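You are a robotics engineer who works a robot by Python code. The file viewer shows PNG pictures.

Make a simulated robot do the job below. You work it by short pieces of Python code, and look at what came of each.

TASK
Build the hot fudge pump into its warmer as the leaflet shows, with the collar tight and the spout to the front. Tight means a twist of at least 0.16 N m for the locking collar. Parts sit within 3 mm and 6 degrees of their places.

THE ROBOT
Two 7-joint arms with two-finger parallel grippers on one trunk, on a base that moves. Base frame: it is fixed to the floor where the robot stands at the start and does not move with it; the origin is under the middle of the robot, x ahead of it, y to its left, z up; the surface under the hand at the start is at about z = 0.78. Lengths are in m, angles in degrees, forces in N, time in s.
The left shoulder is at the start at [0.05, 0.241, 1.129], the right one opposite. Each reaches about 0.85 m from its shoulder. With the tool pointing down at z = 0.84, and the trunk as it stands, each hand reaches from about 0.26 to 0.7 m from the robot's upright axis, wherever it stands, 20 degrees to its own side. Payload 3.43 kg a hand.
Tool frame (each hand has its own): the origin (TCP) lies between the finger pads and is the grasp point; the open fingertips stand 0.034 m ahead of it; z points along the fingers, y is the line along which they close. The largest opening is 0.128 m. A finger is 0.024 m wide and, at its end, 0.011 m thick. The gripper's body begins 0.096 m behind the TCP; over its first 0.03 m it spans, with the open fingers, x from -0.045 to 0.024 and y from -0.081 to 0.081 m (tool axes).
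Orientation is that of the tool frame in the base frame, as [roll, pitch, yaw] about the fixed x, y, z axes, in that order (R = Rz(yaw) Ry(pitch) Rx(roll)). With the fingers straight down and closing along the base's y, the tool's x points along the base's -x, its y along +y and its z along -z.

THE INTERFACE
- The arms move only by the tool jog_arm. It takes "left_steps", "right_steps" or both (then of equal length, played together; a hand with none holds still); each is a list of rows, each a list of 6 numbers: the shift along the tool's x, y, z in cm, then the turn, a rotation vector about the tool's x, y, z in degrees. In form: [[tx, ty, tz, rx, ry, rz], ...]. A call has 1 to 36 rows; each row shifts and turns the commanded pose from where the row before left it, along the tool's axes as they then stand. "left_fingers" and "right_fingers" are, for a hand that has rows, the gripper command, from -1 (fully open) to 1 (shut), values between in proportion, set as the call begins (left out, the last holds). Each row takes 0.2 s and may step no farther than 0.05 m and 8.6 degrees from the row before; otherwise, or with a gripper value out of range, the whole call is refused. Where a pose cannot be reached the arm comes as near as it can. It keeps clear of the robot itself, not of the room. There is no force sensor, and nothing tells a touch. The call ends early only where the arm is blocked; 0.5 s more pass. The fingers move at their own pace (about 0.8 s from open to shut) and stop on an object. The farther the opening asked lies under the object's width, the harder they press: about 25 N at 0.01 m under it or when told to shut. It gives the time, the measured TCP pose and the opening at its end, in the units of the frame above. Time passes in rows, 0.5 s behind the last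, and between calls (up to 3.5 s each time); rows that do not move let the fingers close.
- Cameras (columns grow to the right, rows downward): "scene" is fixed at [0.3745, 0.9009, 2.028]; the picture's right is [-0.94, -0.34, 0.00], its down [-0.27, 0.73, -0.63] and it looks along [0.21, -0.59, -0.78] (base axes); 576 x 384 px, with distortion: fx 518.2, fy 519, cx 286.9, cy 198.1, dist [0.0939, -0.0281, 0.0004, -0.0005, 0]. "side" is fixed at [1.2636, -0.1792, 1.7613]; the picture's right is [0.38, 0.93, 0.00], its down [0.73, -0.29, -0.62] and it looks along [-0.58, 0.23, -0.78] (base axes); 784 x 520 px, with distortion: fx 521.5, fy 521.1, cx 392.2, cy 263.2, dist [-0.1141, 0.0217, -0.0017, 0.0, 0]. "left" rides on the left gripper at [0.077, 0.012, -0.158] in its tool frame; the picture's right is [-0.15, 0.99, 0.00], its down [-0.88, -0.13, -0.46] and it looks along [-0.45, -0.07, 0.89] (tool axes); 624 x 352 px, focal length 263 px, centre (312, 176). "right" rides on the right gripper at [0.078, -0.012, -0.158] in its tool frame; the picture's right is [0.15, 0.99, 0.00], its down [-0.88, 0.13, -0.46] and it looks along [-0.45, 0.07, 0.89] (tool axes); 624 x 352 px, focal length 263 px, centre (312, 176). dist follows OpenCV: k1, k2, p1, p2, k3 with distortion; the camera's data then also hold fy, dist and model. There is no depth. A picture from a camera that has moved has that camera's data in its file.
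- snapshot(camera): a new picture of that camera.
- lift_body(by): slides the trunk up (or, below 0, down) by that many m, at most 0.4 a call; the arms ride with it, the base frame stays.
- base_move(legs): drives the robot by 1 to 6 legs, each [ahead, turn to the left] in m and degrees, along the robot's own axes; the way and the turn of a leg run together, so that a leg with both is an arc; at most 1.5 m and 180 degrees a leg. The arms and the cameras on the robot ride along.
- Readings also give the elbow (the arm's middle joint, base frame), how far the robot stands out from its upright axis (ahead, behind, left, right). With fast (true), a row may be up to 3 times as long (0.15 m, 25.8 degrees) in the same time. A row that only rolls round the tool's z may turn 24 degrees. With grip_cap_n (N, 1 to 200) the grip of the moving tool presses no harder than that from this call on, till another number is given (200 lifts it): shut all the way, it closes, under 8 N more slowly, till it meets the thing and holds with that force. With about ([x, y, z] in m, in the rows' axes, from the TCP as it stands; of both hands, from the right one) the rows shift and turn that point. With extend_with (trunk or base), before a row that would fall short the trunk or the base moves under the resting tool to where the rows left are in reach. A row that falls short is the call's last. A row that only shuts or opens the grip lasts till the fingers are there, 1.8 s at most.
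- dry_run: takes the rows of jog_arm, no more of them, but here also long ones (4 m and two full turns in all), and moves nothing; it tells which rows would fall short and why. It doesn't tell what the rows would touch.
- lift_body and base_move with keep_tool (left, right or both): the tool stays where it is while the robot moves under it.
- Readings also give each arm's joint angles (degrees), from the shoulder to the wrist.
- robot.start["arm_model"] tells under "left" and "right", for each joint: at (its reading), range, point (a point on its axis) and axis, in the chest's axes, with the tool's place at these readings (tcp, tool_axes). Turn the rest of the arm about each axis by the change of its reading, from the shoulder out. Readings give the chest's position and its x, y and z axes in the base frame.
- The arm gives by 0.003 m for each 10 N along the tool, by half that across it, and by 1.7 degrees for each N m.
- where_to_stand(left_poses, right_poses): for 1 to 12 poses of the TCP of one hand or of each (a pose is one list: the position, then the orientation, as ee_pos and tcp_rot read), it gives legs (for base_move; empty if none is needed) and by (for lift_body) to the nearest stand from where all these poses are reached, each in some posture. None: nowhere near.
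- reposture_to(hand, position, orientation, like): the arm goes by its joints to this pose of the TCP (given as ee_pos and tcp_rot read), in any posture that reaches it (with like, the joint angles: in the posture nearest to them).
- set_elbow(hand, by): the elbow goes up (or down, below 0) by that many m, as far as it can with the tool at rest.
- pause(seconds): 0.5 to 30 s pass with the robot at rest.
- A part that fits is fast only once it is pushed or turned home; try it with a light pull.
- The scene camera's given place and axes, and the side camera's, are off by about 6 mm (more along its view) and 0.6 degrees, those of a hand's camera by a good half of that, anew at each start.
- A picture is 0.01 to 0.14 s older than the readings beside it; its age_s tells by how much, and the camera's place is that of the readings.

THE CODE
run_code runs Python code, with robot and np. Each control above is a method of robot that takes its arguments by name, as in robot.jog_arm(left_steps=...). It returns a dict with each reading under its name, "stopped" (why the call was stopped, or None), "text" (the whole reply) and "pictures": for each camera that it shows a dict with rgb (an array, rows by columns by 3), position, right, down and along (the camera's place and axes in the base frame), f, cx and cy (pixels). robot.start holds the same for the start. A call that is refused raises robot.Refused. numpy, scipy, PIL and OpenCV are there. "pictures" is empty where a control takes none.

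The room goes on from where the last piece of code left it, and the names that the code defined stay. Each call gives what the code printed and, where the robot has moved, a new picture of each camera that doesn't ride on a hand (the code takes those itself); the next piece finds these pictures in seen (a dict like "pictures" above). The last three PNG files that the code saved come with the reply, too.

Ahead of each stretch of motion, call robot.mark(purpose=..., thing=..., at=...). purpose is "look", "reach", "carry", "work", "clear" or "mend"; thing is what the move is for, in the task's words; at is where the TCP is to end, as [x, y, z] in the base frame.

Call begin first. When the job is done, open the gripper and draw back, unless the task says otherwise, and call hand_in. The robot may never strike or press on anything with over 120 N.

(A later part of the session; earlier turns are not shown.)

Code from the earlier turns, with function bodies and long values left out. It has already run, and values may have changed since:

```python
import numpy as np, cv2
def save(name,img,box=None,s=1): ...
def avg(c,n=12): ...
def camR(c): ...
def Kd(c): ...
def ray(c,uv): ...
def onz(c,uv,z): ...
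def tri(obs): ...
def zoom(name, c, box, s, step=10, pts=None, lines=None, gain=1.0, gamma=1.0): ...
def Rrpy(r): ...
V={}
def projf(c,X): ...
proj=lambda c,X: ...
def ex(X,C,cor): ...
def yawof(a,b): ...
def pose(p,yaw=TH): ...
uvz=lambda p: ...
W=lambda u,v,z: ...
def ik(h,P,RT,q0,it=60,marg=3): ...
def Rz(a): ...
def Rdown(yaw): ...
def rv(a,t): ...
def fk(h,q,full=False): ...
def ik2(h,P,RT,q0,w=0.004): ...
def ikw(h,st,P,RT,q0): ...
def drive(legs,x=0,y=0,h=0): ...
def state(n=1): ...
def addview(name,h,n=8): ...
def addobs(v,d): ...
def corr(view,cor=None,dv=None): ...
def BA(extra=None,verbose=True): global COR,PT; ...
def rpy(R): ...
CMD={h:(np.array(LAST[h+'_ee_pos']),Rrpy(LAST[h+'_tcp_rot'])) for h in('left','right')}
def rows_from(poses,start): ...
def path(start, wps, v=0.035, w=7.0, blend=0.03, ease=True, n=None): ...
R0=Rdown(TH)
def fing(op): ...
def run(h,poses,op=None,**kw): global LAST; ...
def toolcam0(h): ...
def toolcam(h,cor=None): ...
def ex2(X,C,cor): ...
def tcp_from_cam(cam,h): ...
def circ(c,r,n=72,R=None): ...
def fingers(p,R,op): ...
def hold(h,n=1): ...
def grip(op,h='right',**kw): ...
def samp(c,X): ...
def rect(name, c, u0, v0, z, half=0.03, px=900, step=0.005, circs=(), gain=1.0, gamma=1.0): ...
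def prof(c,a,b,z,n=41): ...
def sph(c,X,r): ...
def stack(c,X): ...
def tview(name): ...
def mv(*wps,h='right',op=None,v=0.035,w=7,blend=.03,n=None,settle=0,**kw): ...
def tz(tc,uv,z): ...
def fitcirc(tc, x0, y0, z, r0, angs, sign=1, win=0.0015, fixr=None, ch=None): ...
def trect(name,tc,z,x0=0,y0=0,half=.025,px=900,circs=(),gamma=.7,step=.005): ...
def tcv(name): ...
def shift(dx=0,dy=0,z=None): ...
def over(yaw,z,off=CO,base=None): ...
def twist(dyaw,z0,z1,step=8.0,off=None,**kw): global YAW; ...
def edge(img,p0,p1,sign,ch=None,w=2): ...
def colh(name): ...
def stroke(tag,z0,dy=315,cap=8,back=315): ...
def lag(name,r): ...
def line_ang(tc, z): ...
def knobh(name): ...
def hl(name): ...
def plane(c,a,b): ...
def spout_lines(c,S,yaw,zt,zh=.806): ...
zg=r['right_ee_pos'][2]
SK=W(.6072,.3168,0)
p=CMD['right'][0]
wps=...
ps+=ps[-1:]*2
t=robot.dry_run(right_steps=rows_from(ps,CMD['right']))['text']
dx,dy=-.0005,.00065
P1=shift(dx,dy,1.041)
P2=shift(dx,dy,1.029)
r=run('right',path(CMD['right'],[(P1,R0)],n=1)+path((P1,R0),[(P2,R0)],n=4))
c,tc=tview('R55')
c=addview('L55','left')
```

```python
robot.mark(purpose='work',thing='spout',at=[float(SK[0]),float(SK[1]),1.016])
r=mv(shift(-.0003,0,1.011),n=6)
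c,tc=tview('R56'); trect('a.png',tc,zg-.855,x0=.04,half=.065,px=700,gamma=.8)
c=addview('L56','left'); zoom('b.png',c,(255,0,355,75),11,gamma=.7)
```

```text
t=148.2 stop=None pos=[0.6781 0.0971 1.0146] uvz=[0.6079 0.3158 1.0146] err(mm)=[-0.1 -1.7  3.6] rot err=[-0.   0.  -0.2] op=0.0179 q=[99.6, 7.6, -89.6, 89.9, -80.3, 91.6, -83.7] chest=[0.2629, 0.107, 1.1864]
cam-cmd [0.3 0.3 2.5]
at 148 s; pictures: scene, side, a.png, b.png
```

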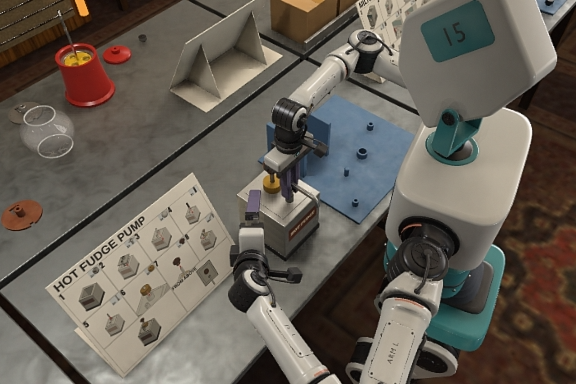

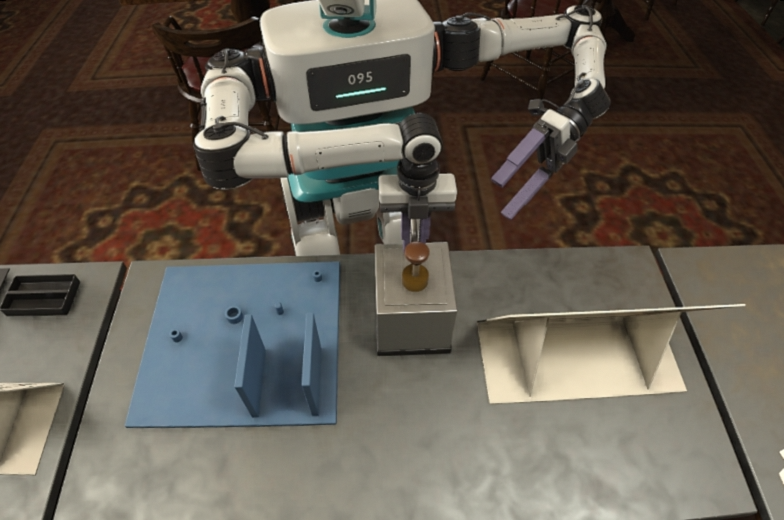

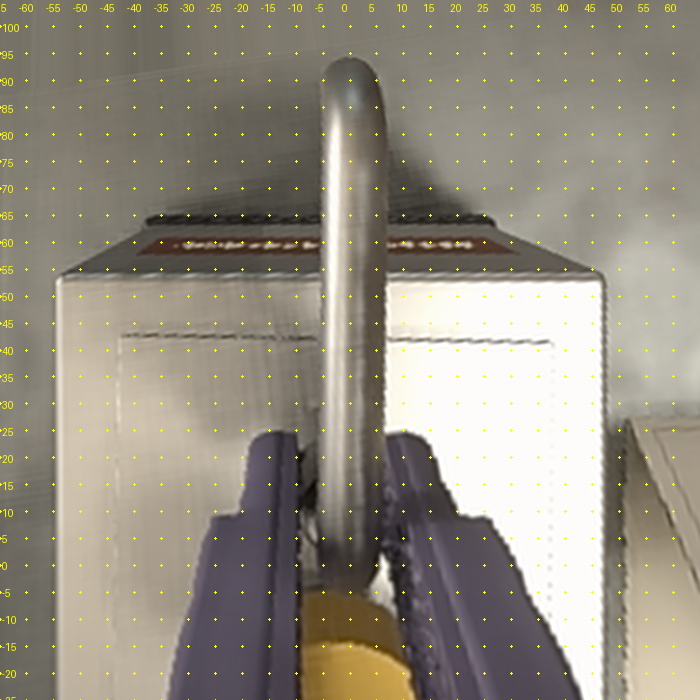

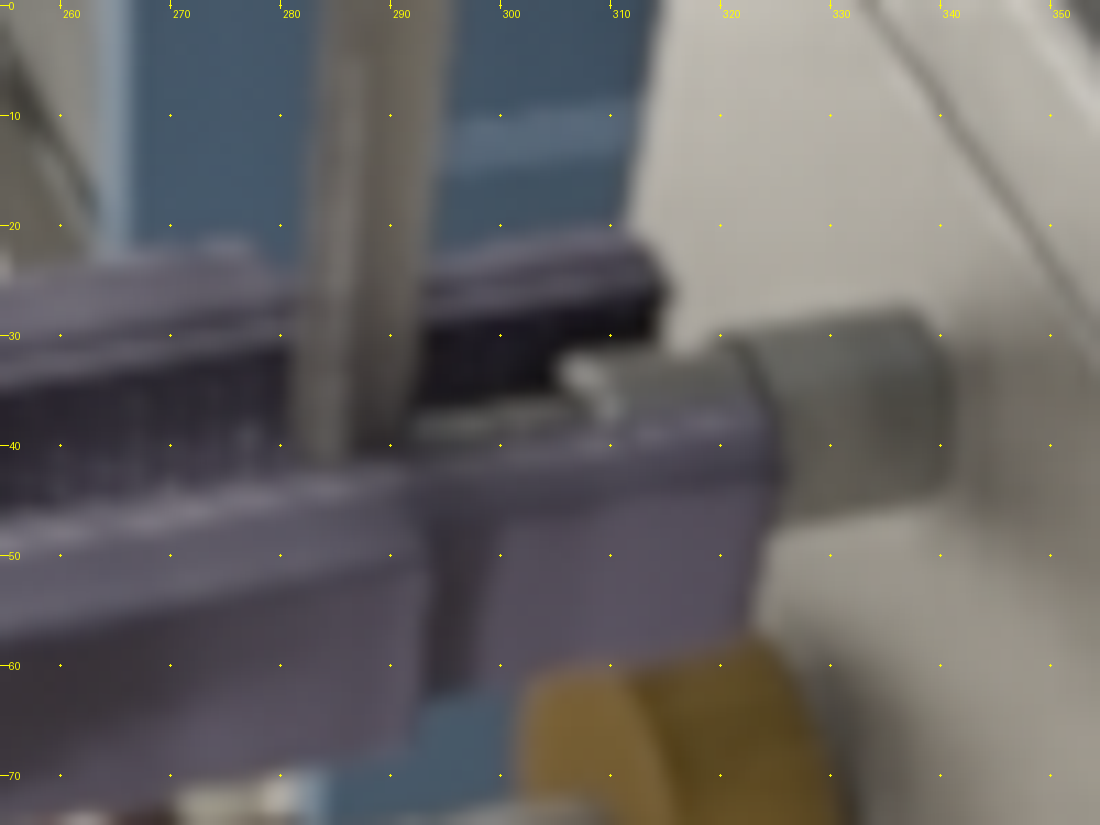

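```python
def sph_(name):
    im=V[name]['cam']['rgb']; ref=edge(im,(374,50),(386,55),-1,w=3)
    return np.round([edge(im,(284,7),(304,7),1,[-1,0,1],w=3)-ref, edge(im,(336,35),(346,34),1,w=2)-ref],2)
print(sph_('L56'))
r=mv(shift(0,0,1.005),n=3)
c,tc=tview('R57'); trect('a.png',tc,zg-.855,x0=.04,half=.065,px=700,gamma=.8)
c=addview('L57','left'); zoom('b.png',c,(255,0,355,75),11,gamma=.7); print(sph_('L57'))
```

```text
[-84.29 -37.67]
t=149.1 stop=None pos=[0.6789 0.0982 1.0144] uvz=[0.6083 0.3171 1.0144] err(mm)=[ 0.3 -0.4  9.4] rot err=[ 0.09 -0.35 -0.2 ] op=0.0179 q=[99.6, 7.6, -89.8, 90.1, -80.7, 91.5, -83.6] chest=[0.2625, 0.1072, 1.186]
cam-cmd [-0.7 -0.5  8.2]
[-84.25 -38.31]
at 149 s; pictures: scene, side, a.png, b.png
```

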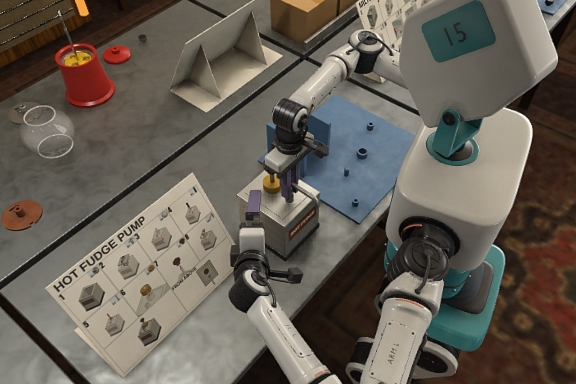

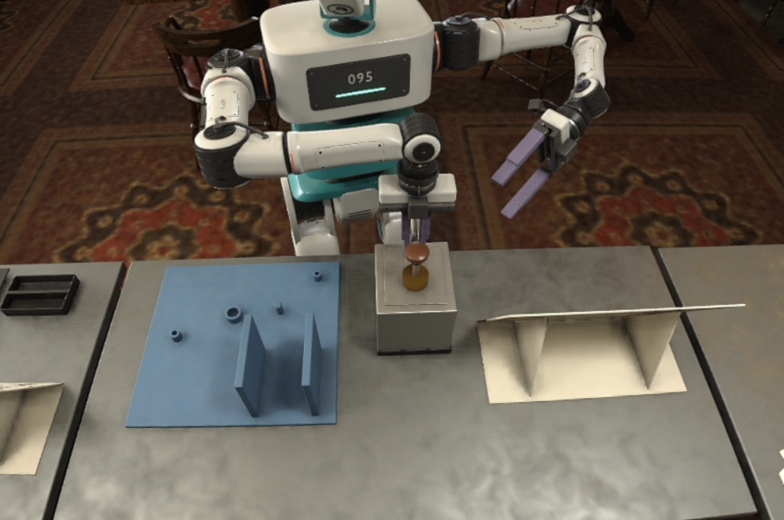

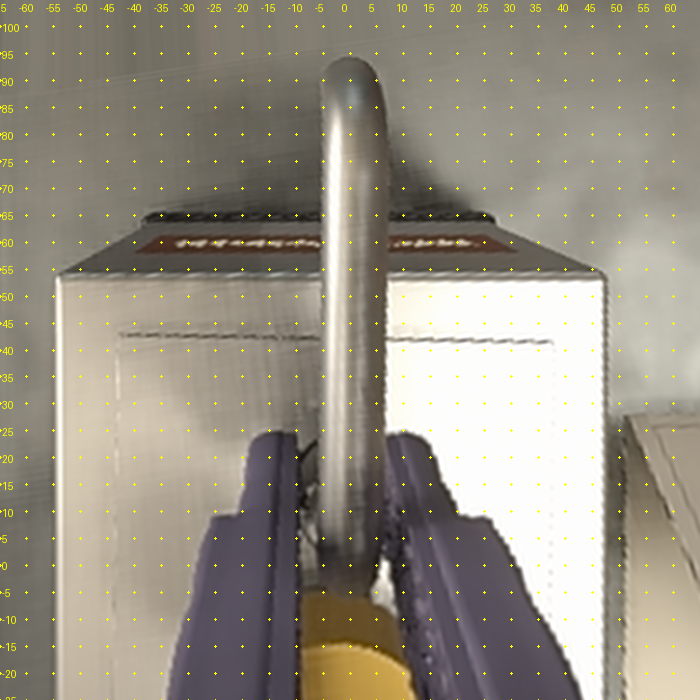

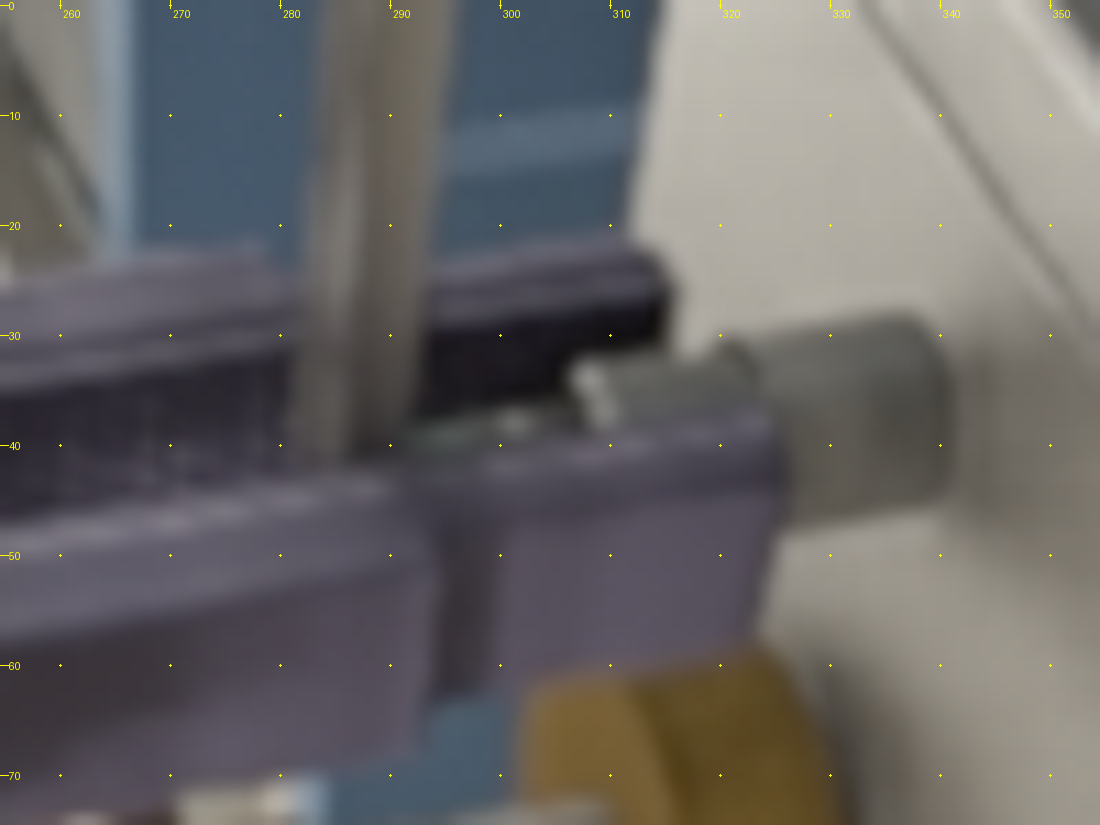

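```python
r=mv(shift(0,0,1.0178),n=4)
c,tc=tview('R58')
c=addview('L58','left'); zoom('b.png',c,(255,0,385,85),10,gamma=.7); print(sph_('L58'))
```

```text
t=150.2 stop=None pos=[0.6783 0.0987 1.0149] uvz=[0.6076 0.3173 1.0149] err(mm)=[-0.4 -0.1 -2.9] rot err=[-0.03  0.22 -0.2 ] op=0.0179 q=[99.7, 7.5, -89.6, 89.8, -80.2, 91.9, -83.7] chest=[0.2635, 0.1064, 1.1865]
cam-cmd [-1.1 -0.4 -3.3]
[-85.19 -37.88]
at 150 s; pictures: scene, side, b.png
```

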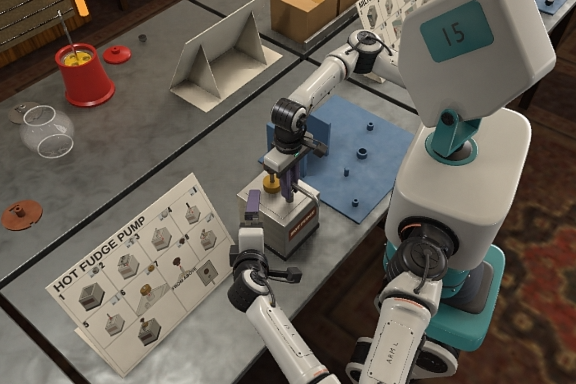

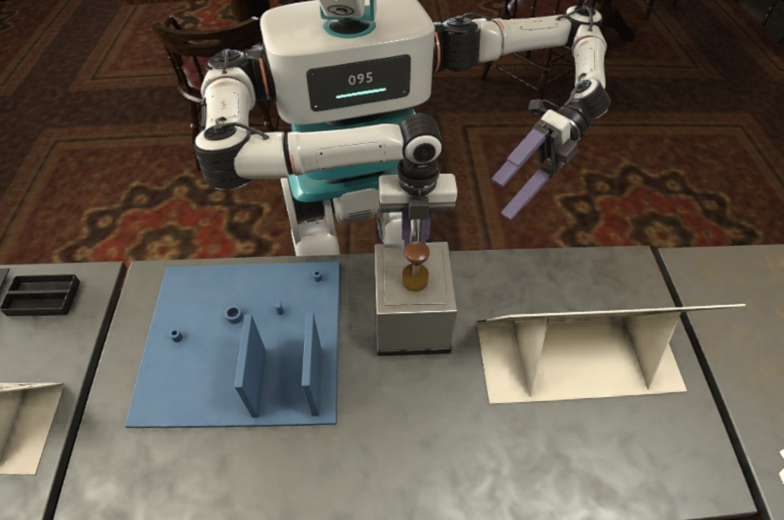

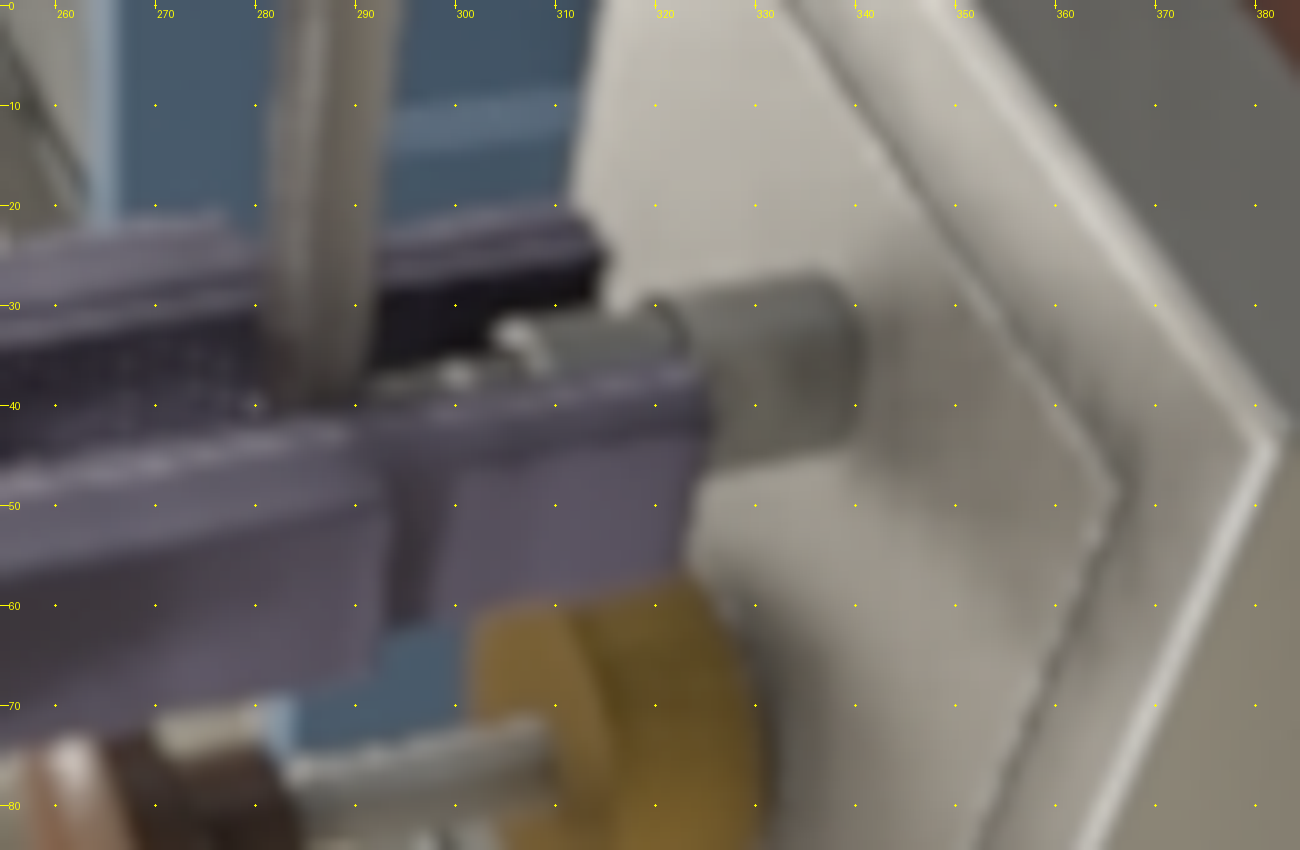

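```python
END=W(.60,.10,1.17)
robot.mark(purpose='clear',thing='spout',at=END.tolist())
r=mv(shift(0,0,1.014),n=1)
r=grip(0.045)
c,tc=tview('R59'); trect('a.png',tc,r['right_ee_pos'][2]-.951,x0=0,half=.11,px=1000,gamma=.8,step=.01)
p=CMD['right'][0]
r=mv([p[0],p[1],1.125],END,op=0.128,blend=.03)
c=addview('L60','left'); save('b.png',np.rot90(np.clip(255*(c['rgb'][0:150,230:420]/255)**.75,0,255),-1),None,6); print(sph_('L60'),hl('L60'),colh('L60'))
c=addview('R60','right'); zoom('c.png',c,(0,0,624,352),2,step=0)
```

```text
t=150.7 stop=None pos=[0.6788 0.0986 1.0147] uvz=[0.6081 0.3174 1.0147] err(mm)=[ 0.1 -0.   0.7] rot err=[-0.22 -0.03 -0.2 ] op=0.0179 q=[99.6, 7.4, -89.7, 89.9, -80.5, 91.7, -83.5] chest=[0.2629, 0.1074, 1.1857]
t=151.7 stop=None pos=[0.6784 0.0986 1.0126] uvz=[0.6077 0.3173 1.0126] err(mm)=[-0.3 -0.2 -1.4] rot err=[-0.13 -0.06 -0.2 ] op=0.045 q=[99.6, 7.3, -89.7, 89.9, -80.6, 91.7, -83.5] chest=[0.2633, 0.1079, 1.1856]
cam-cmd [-0.8  0.9 -0.8]
t=154.6 stop=None pos=[ 0.5982 -0.1041  1.1709] uvz=[0.599  0.0995 1.1709] err(mm)=[-1.  -0.5  0.9] rot err=[-0.07 -0.19  0.1 ] op=0.128 q=[123.2, 44.3, -86.8, 110.9, -57.7, 105.1, -94.9] chest=[0.2634, 0.1067, 1.1877]
[-84.21 -36.63] [-96.72 -94.92] [-48.31 -77.48 378.97]
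at 155 s; pictures: scene, side, a.png, b.png, c.png
```

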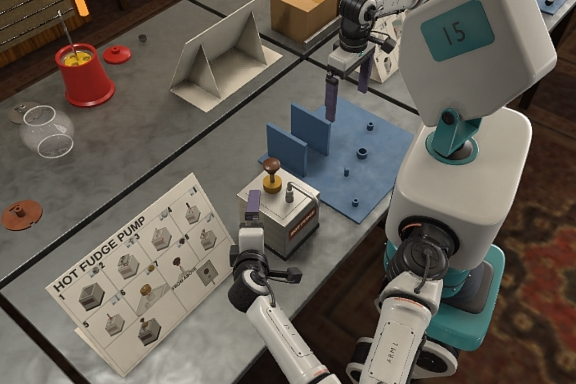

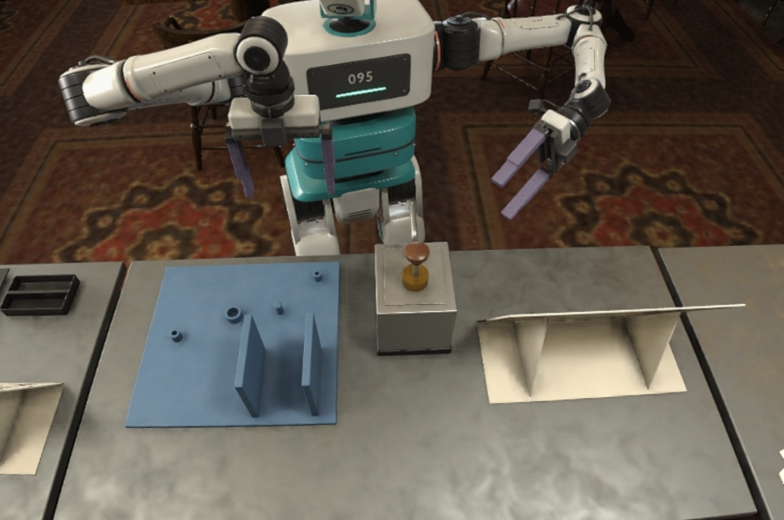

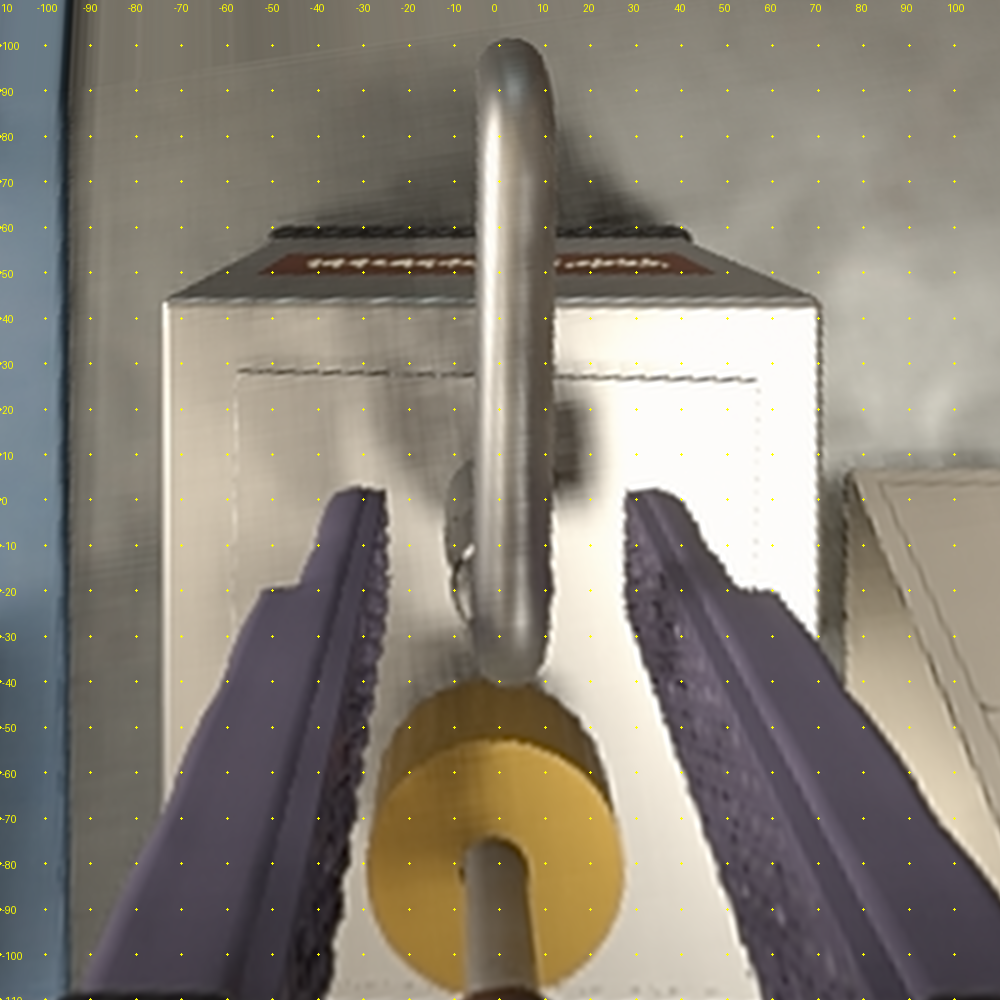

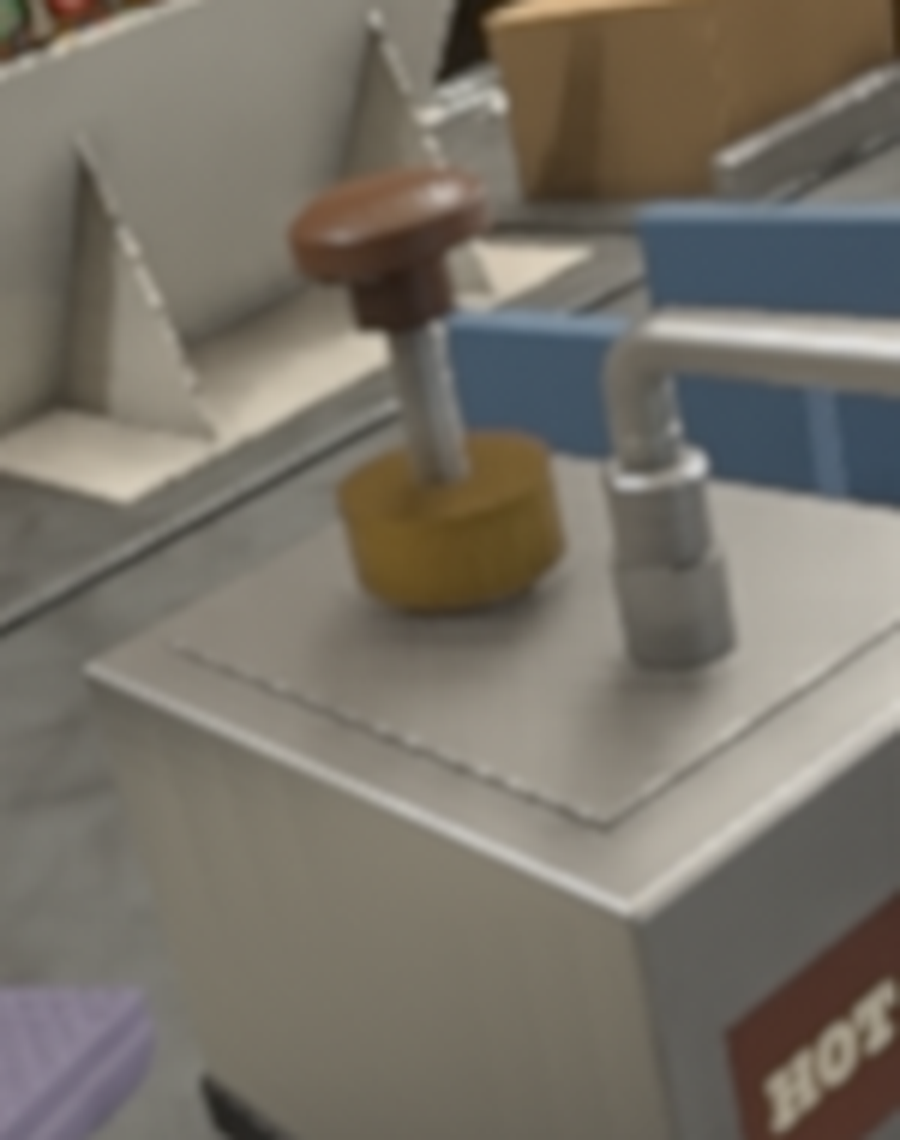

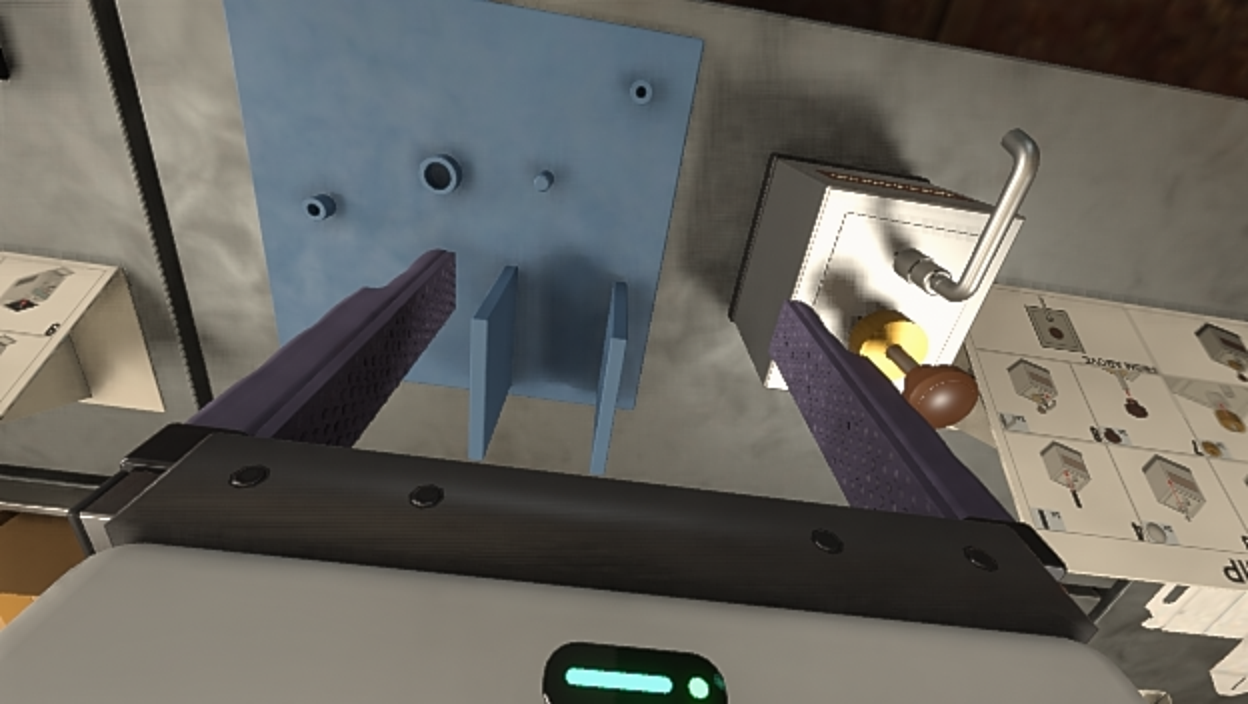

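Request:
hand_in()

```text
Handed in.
```

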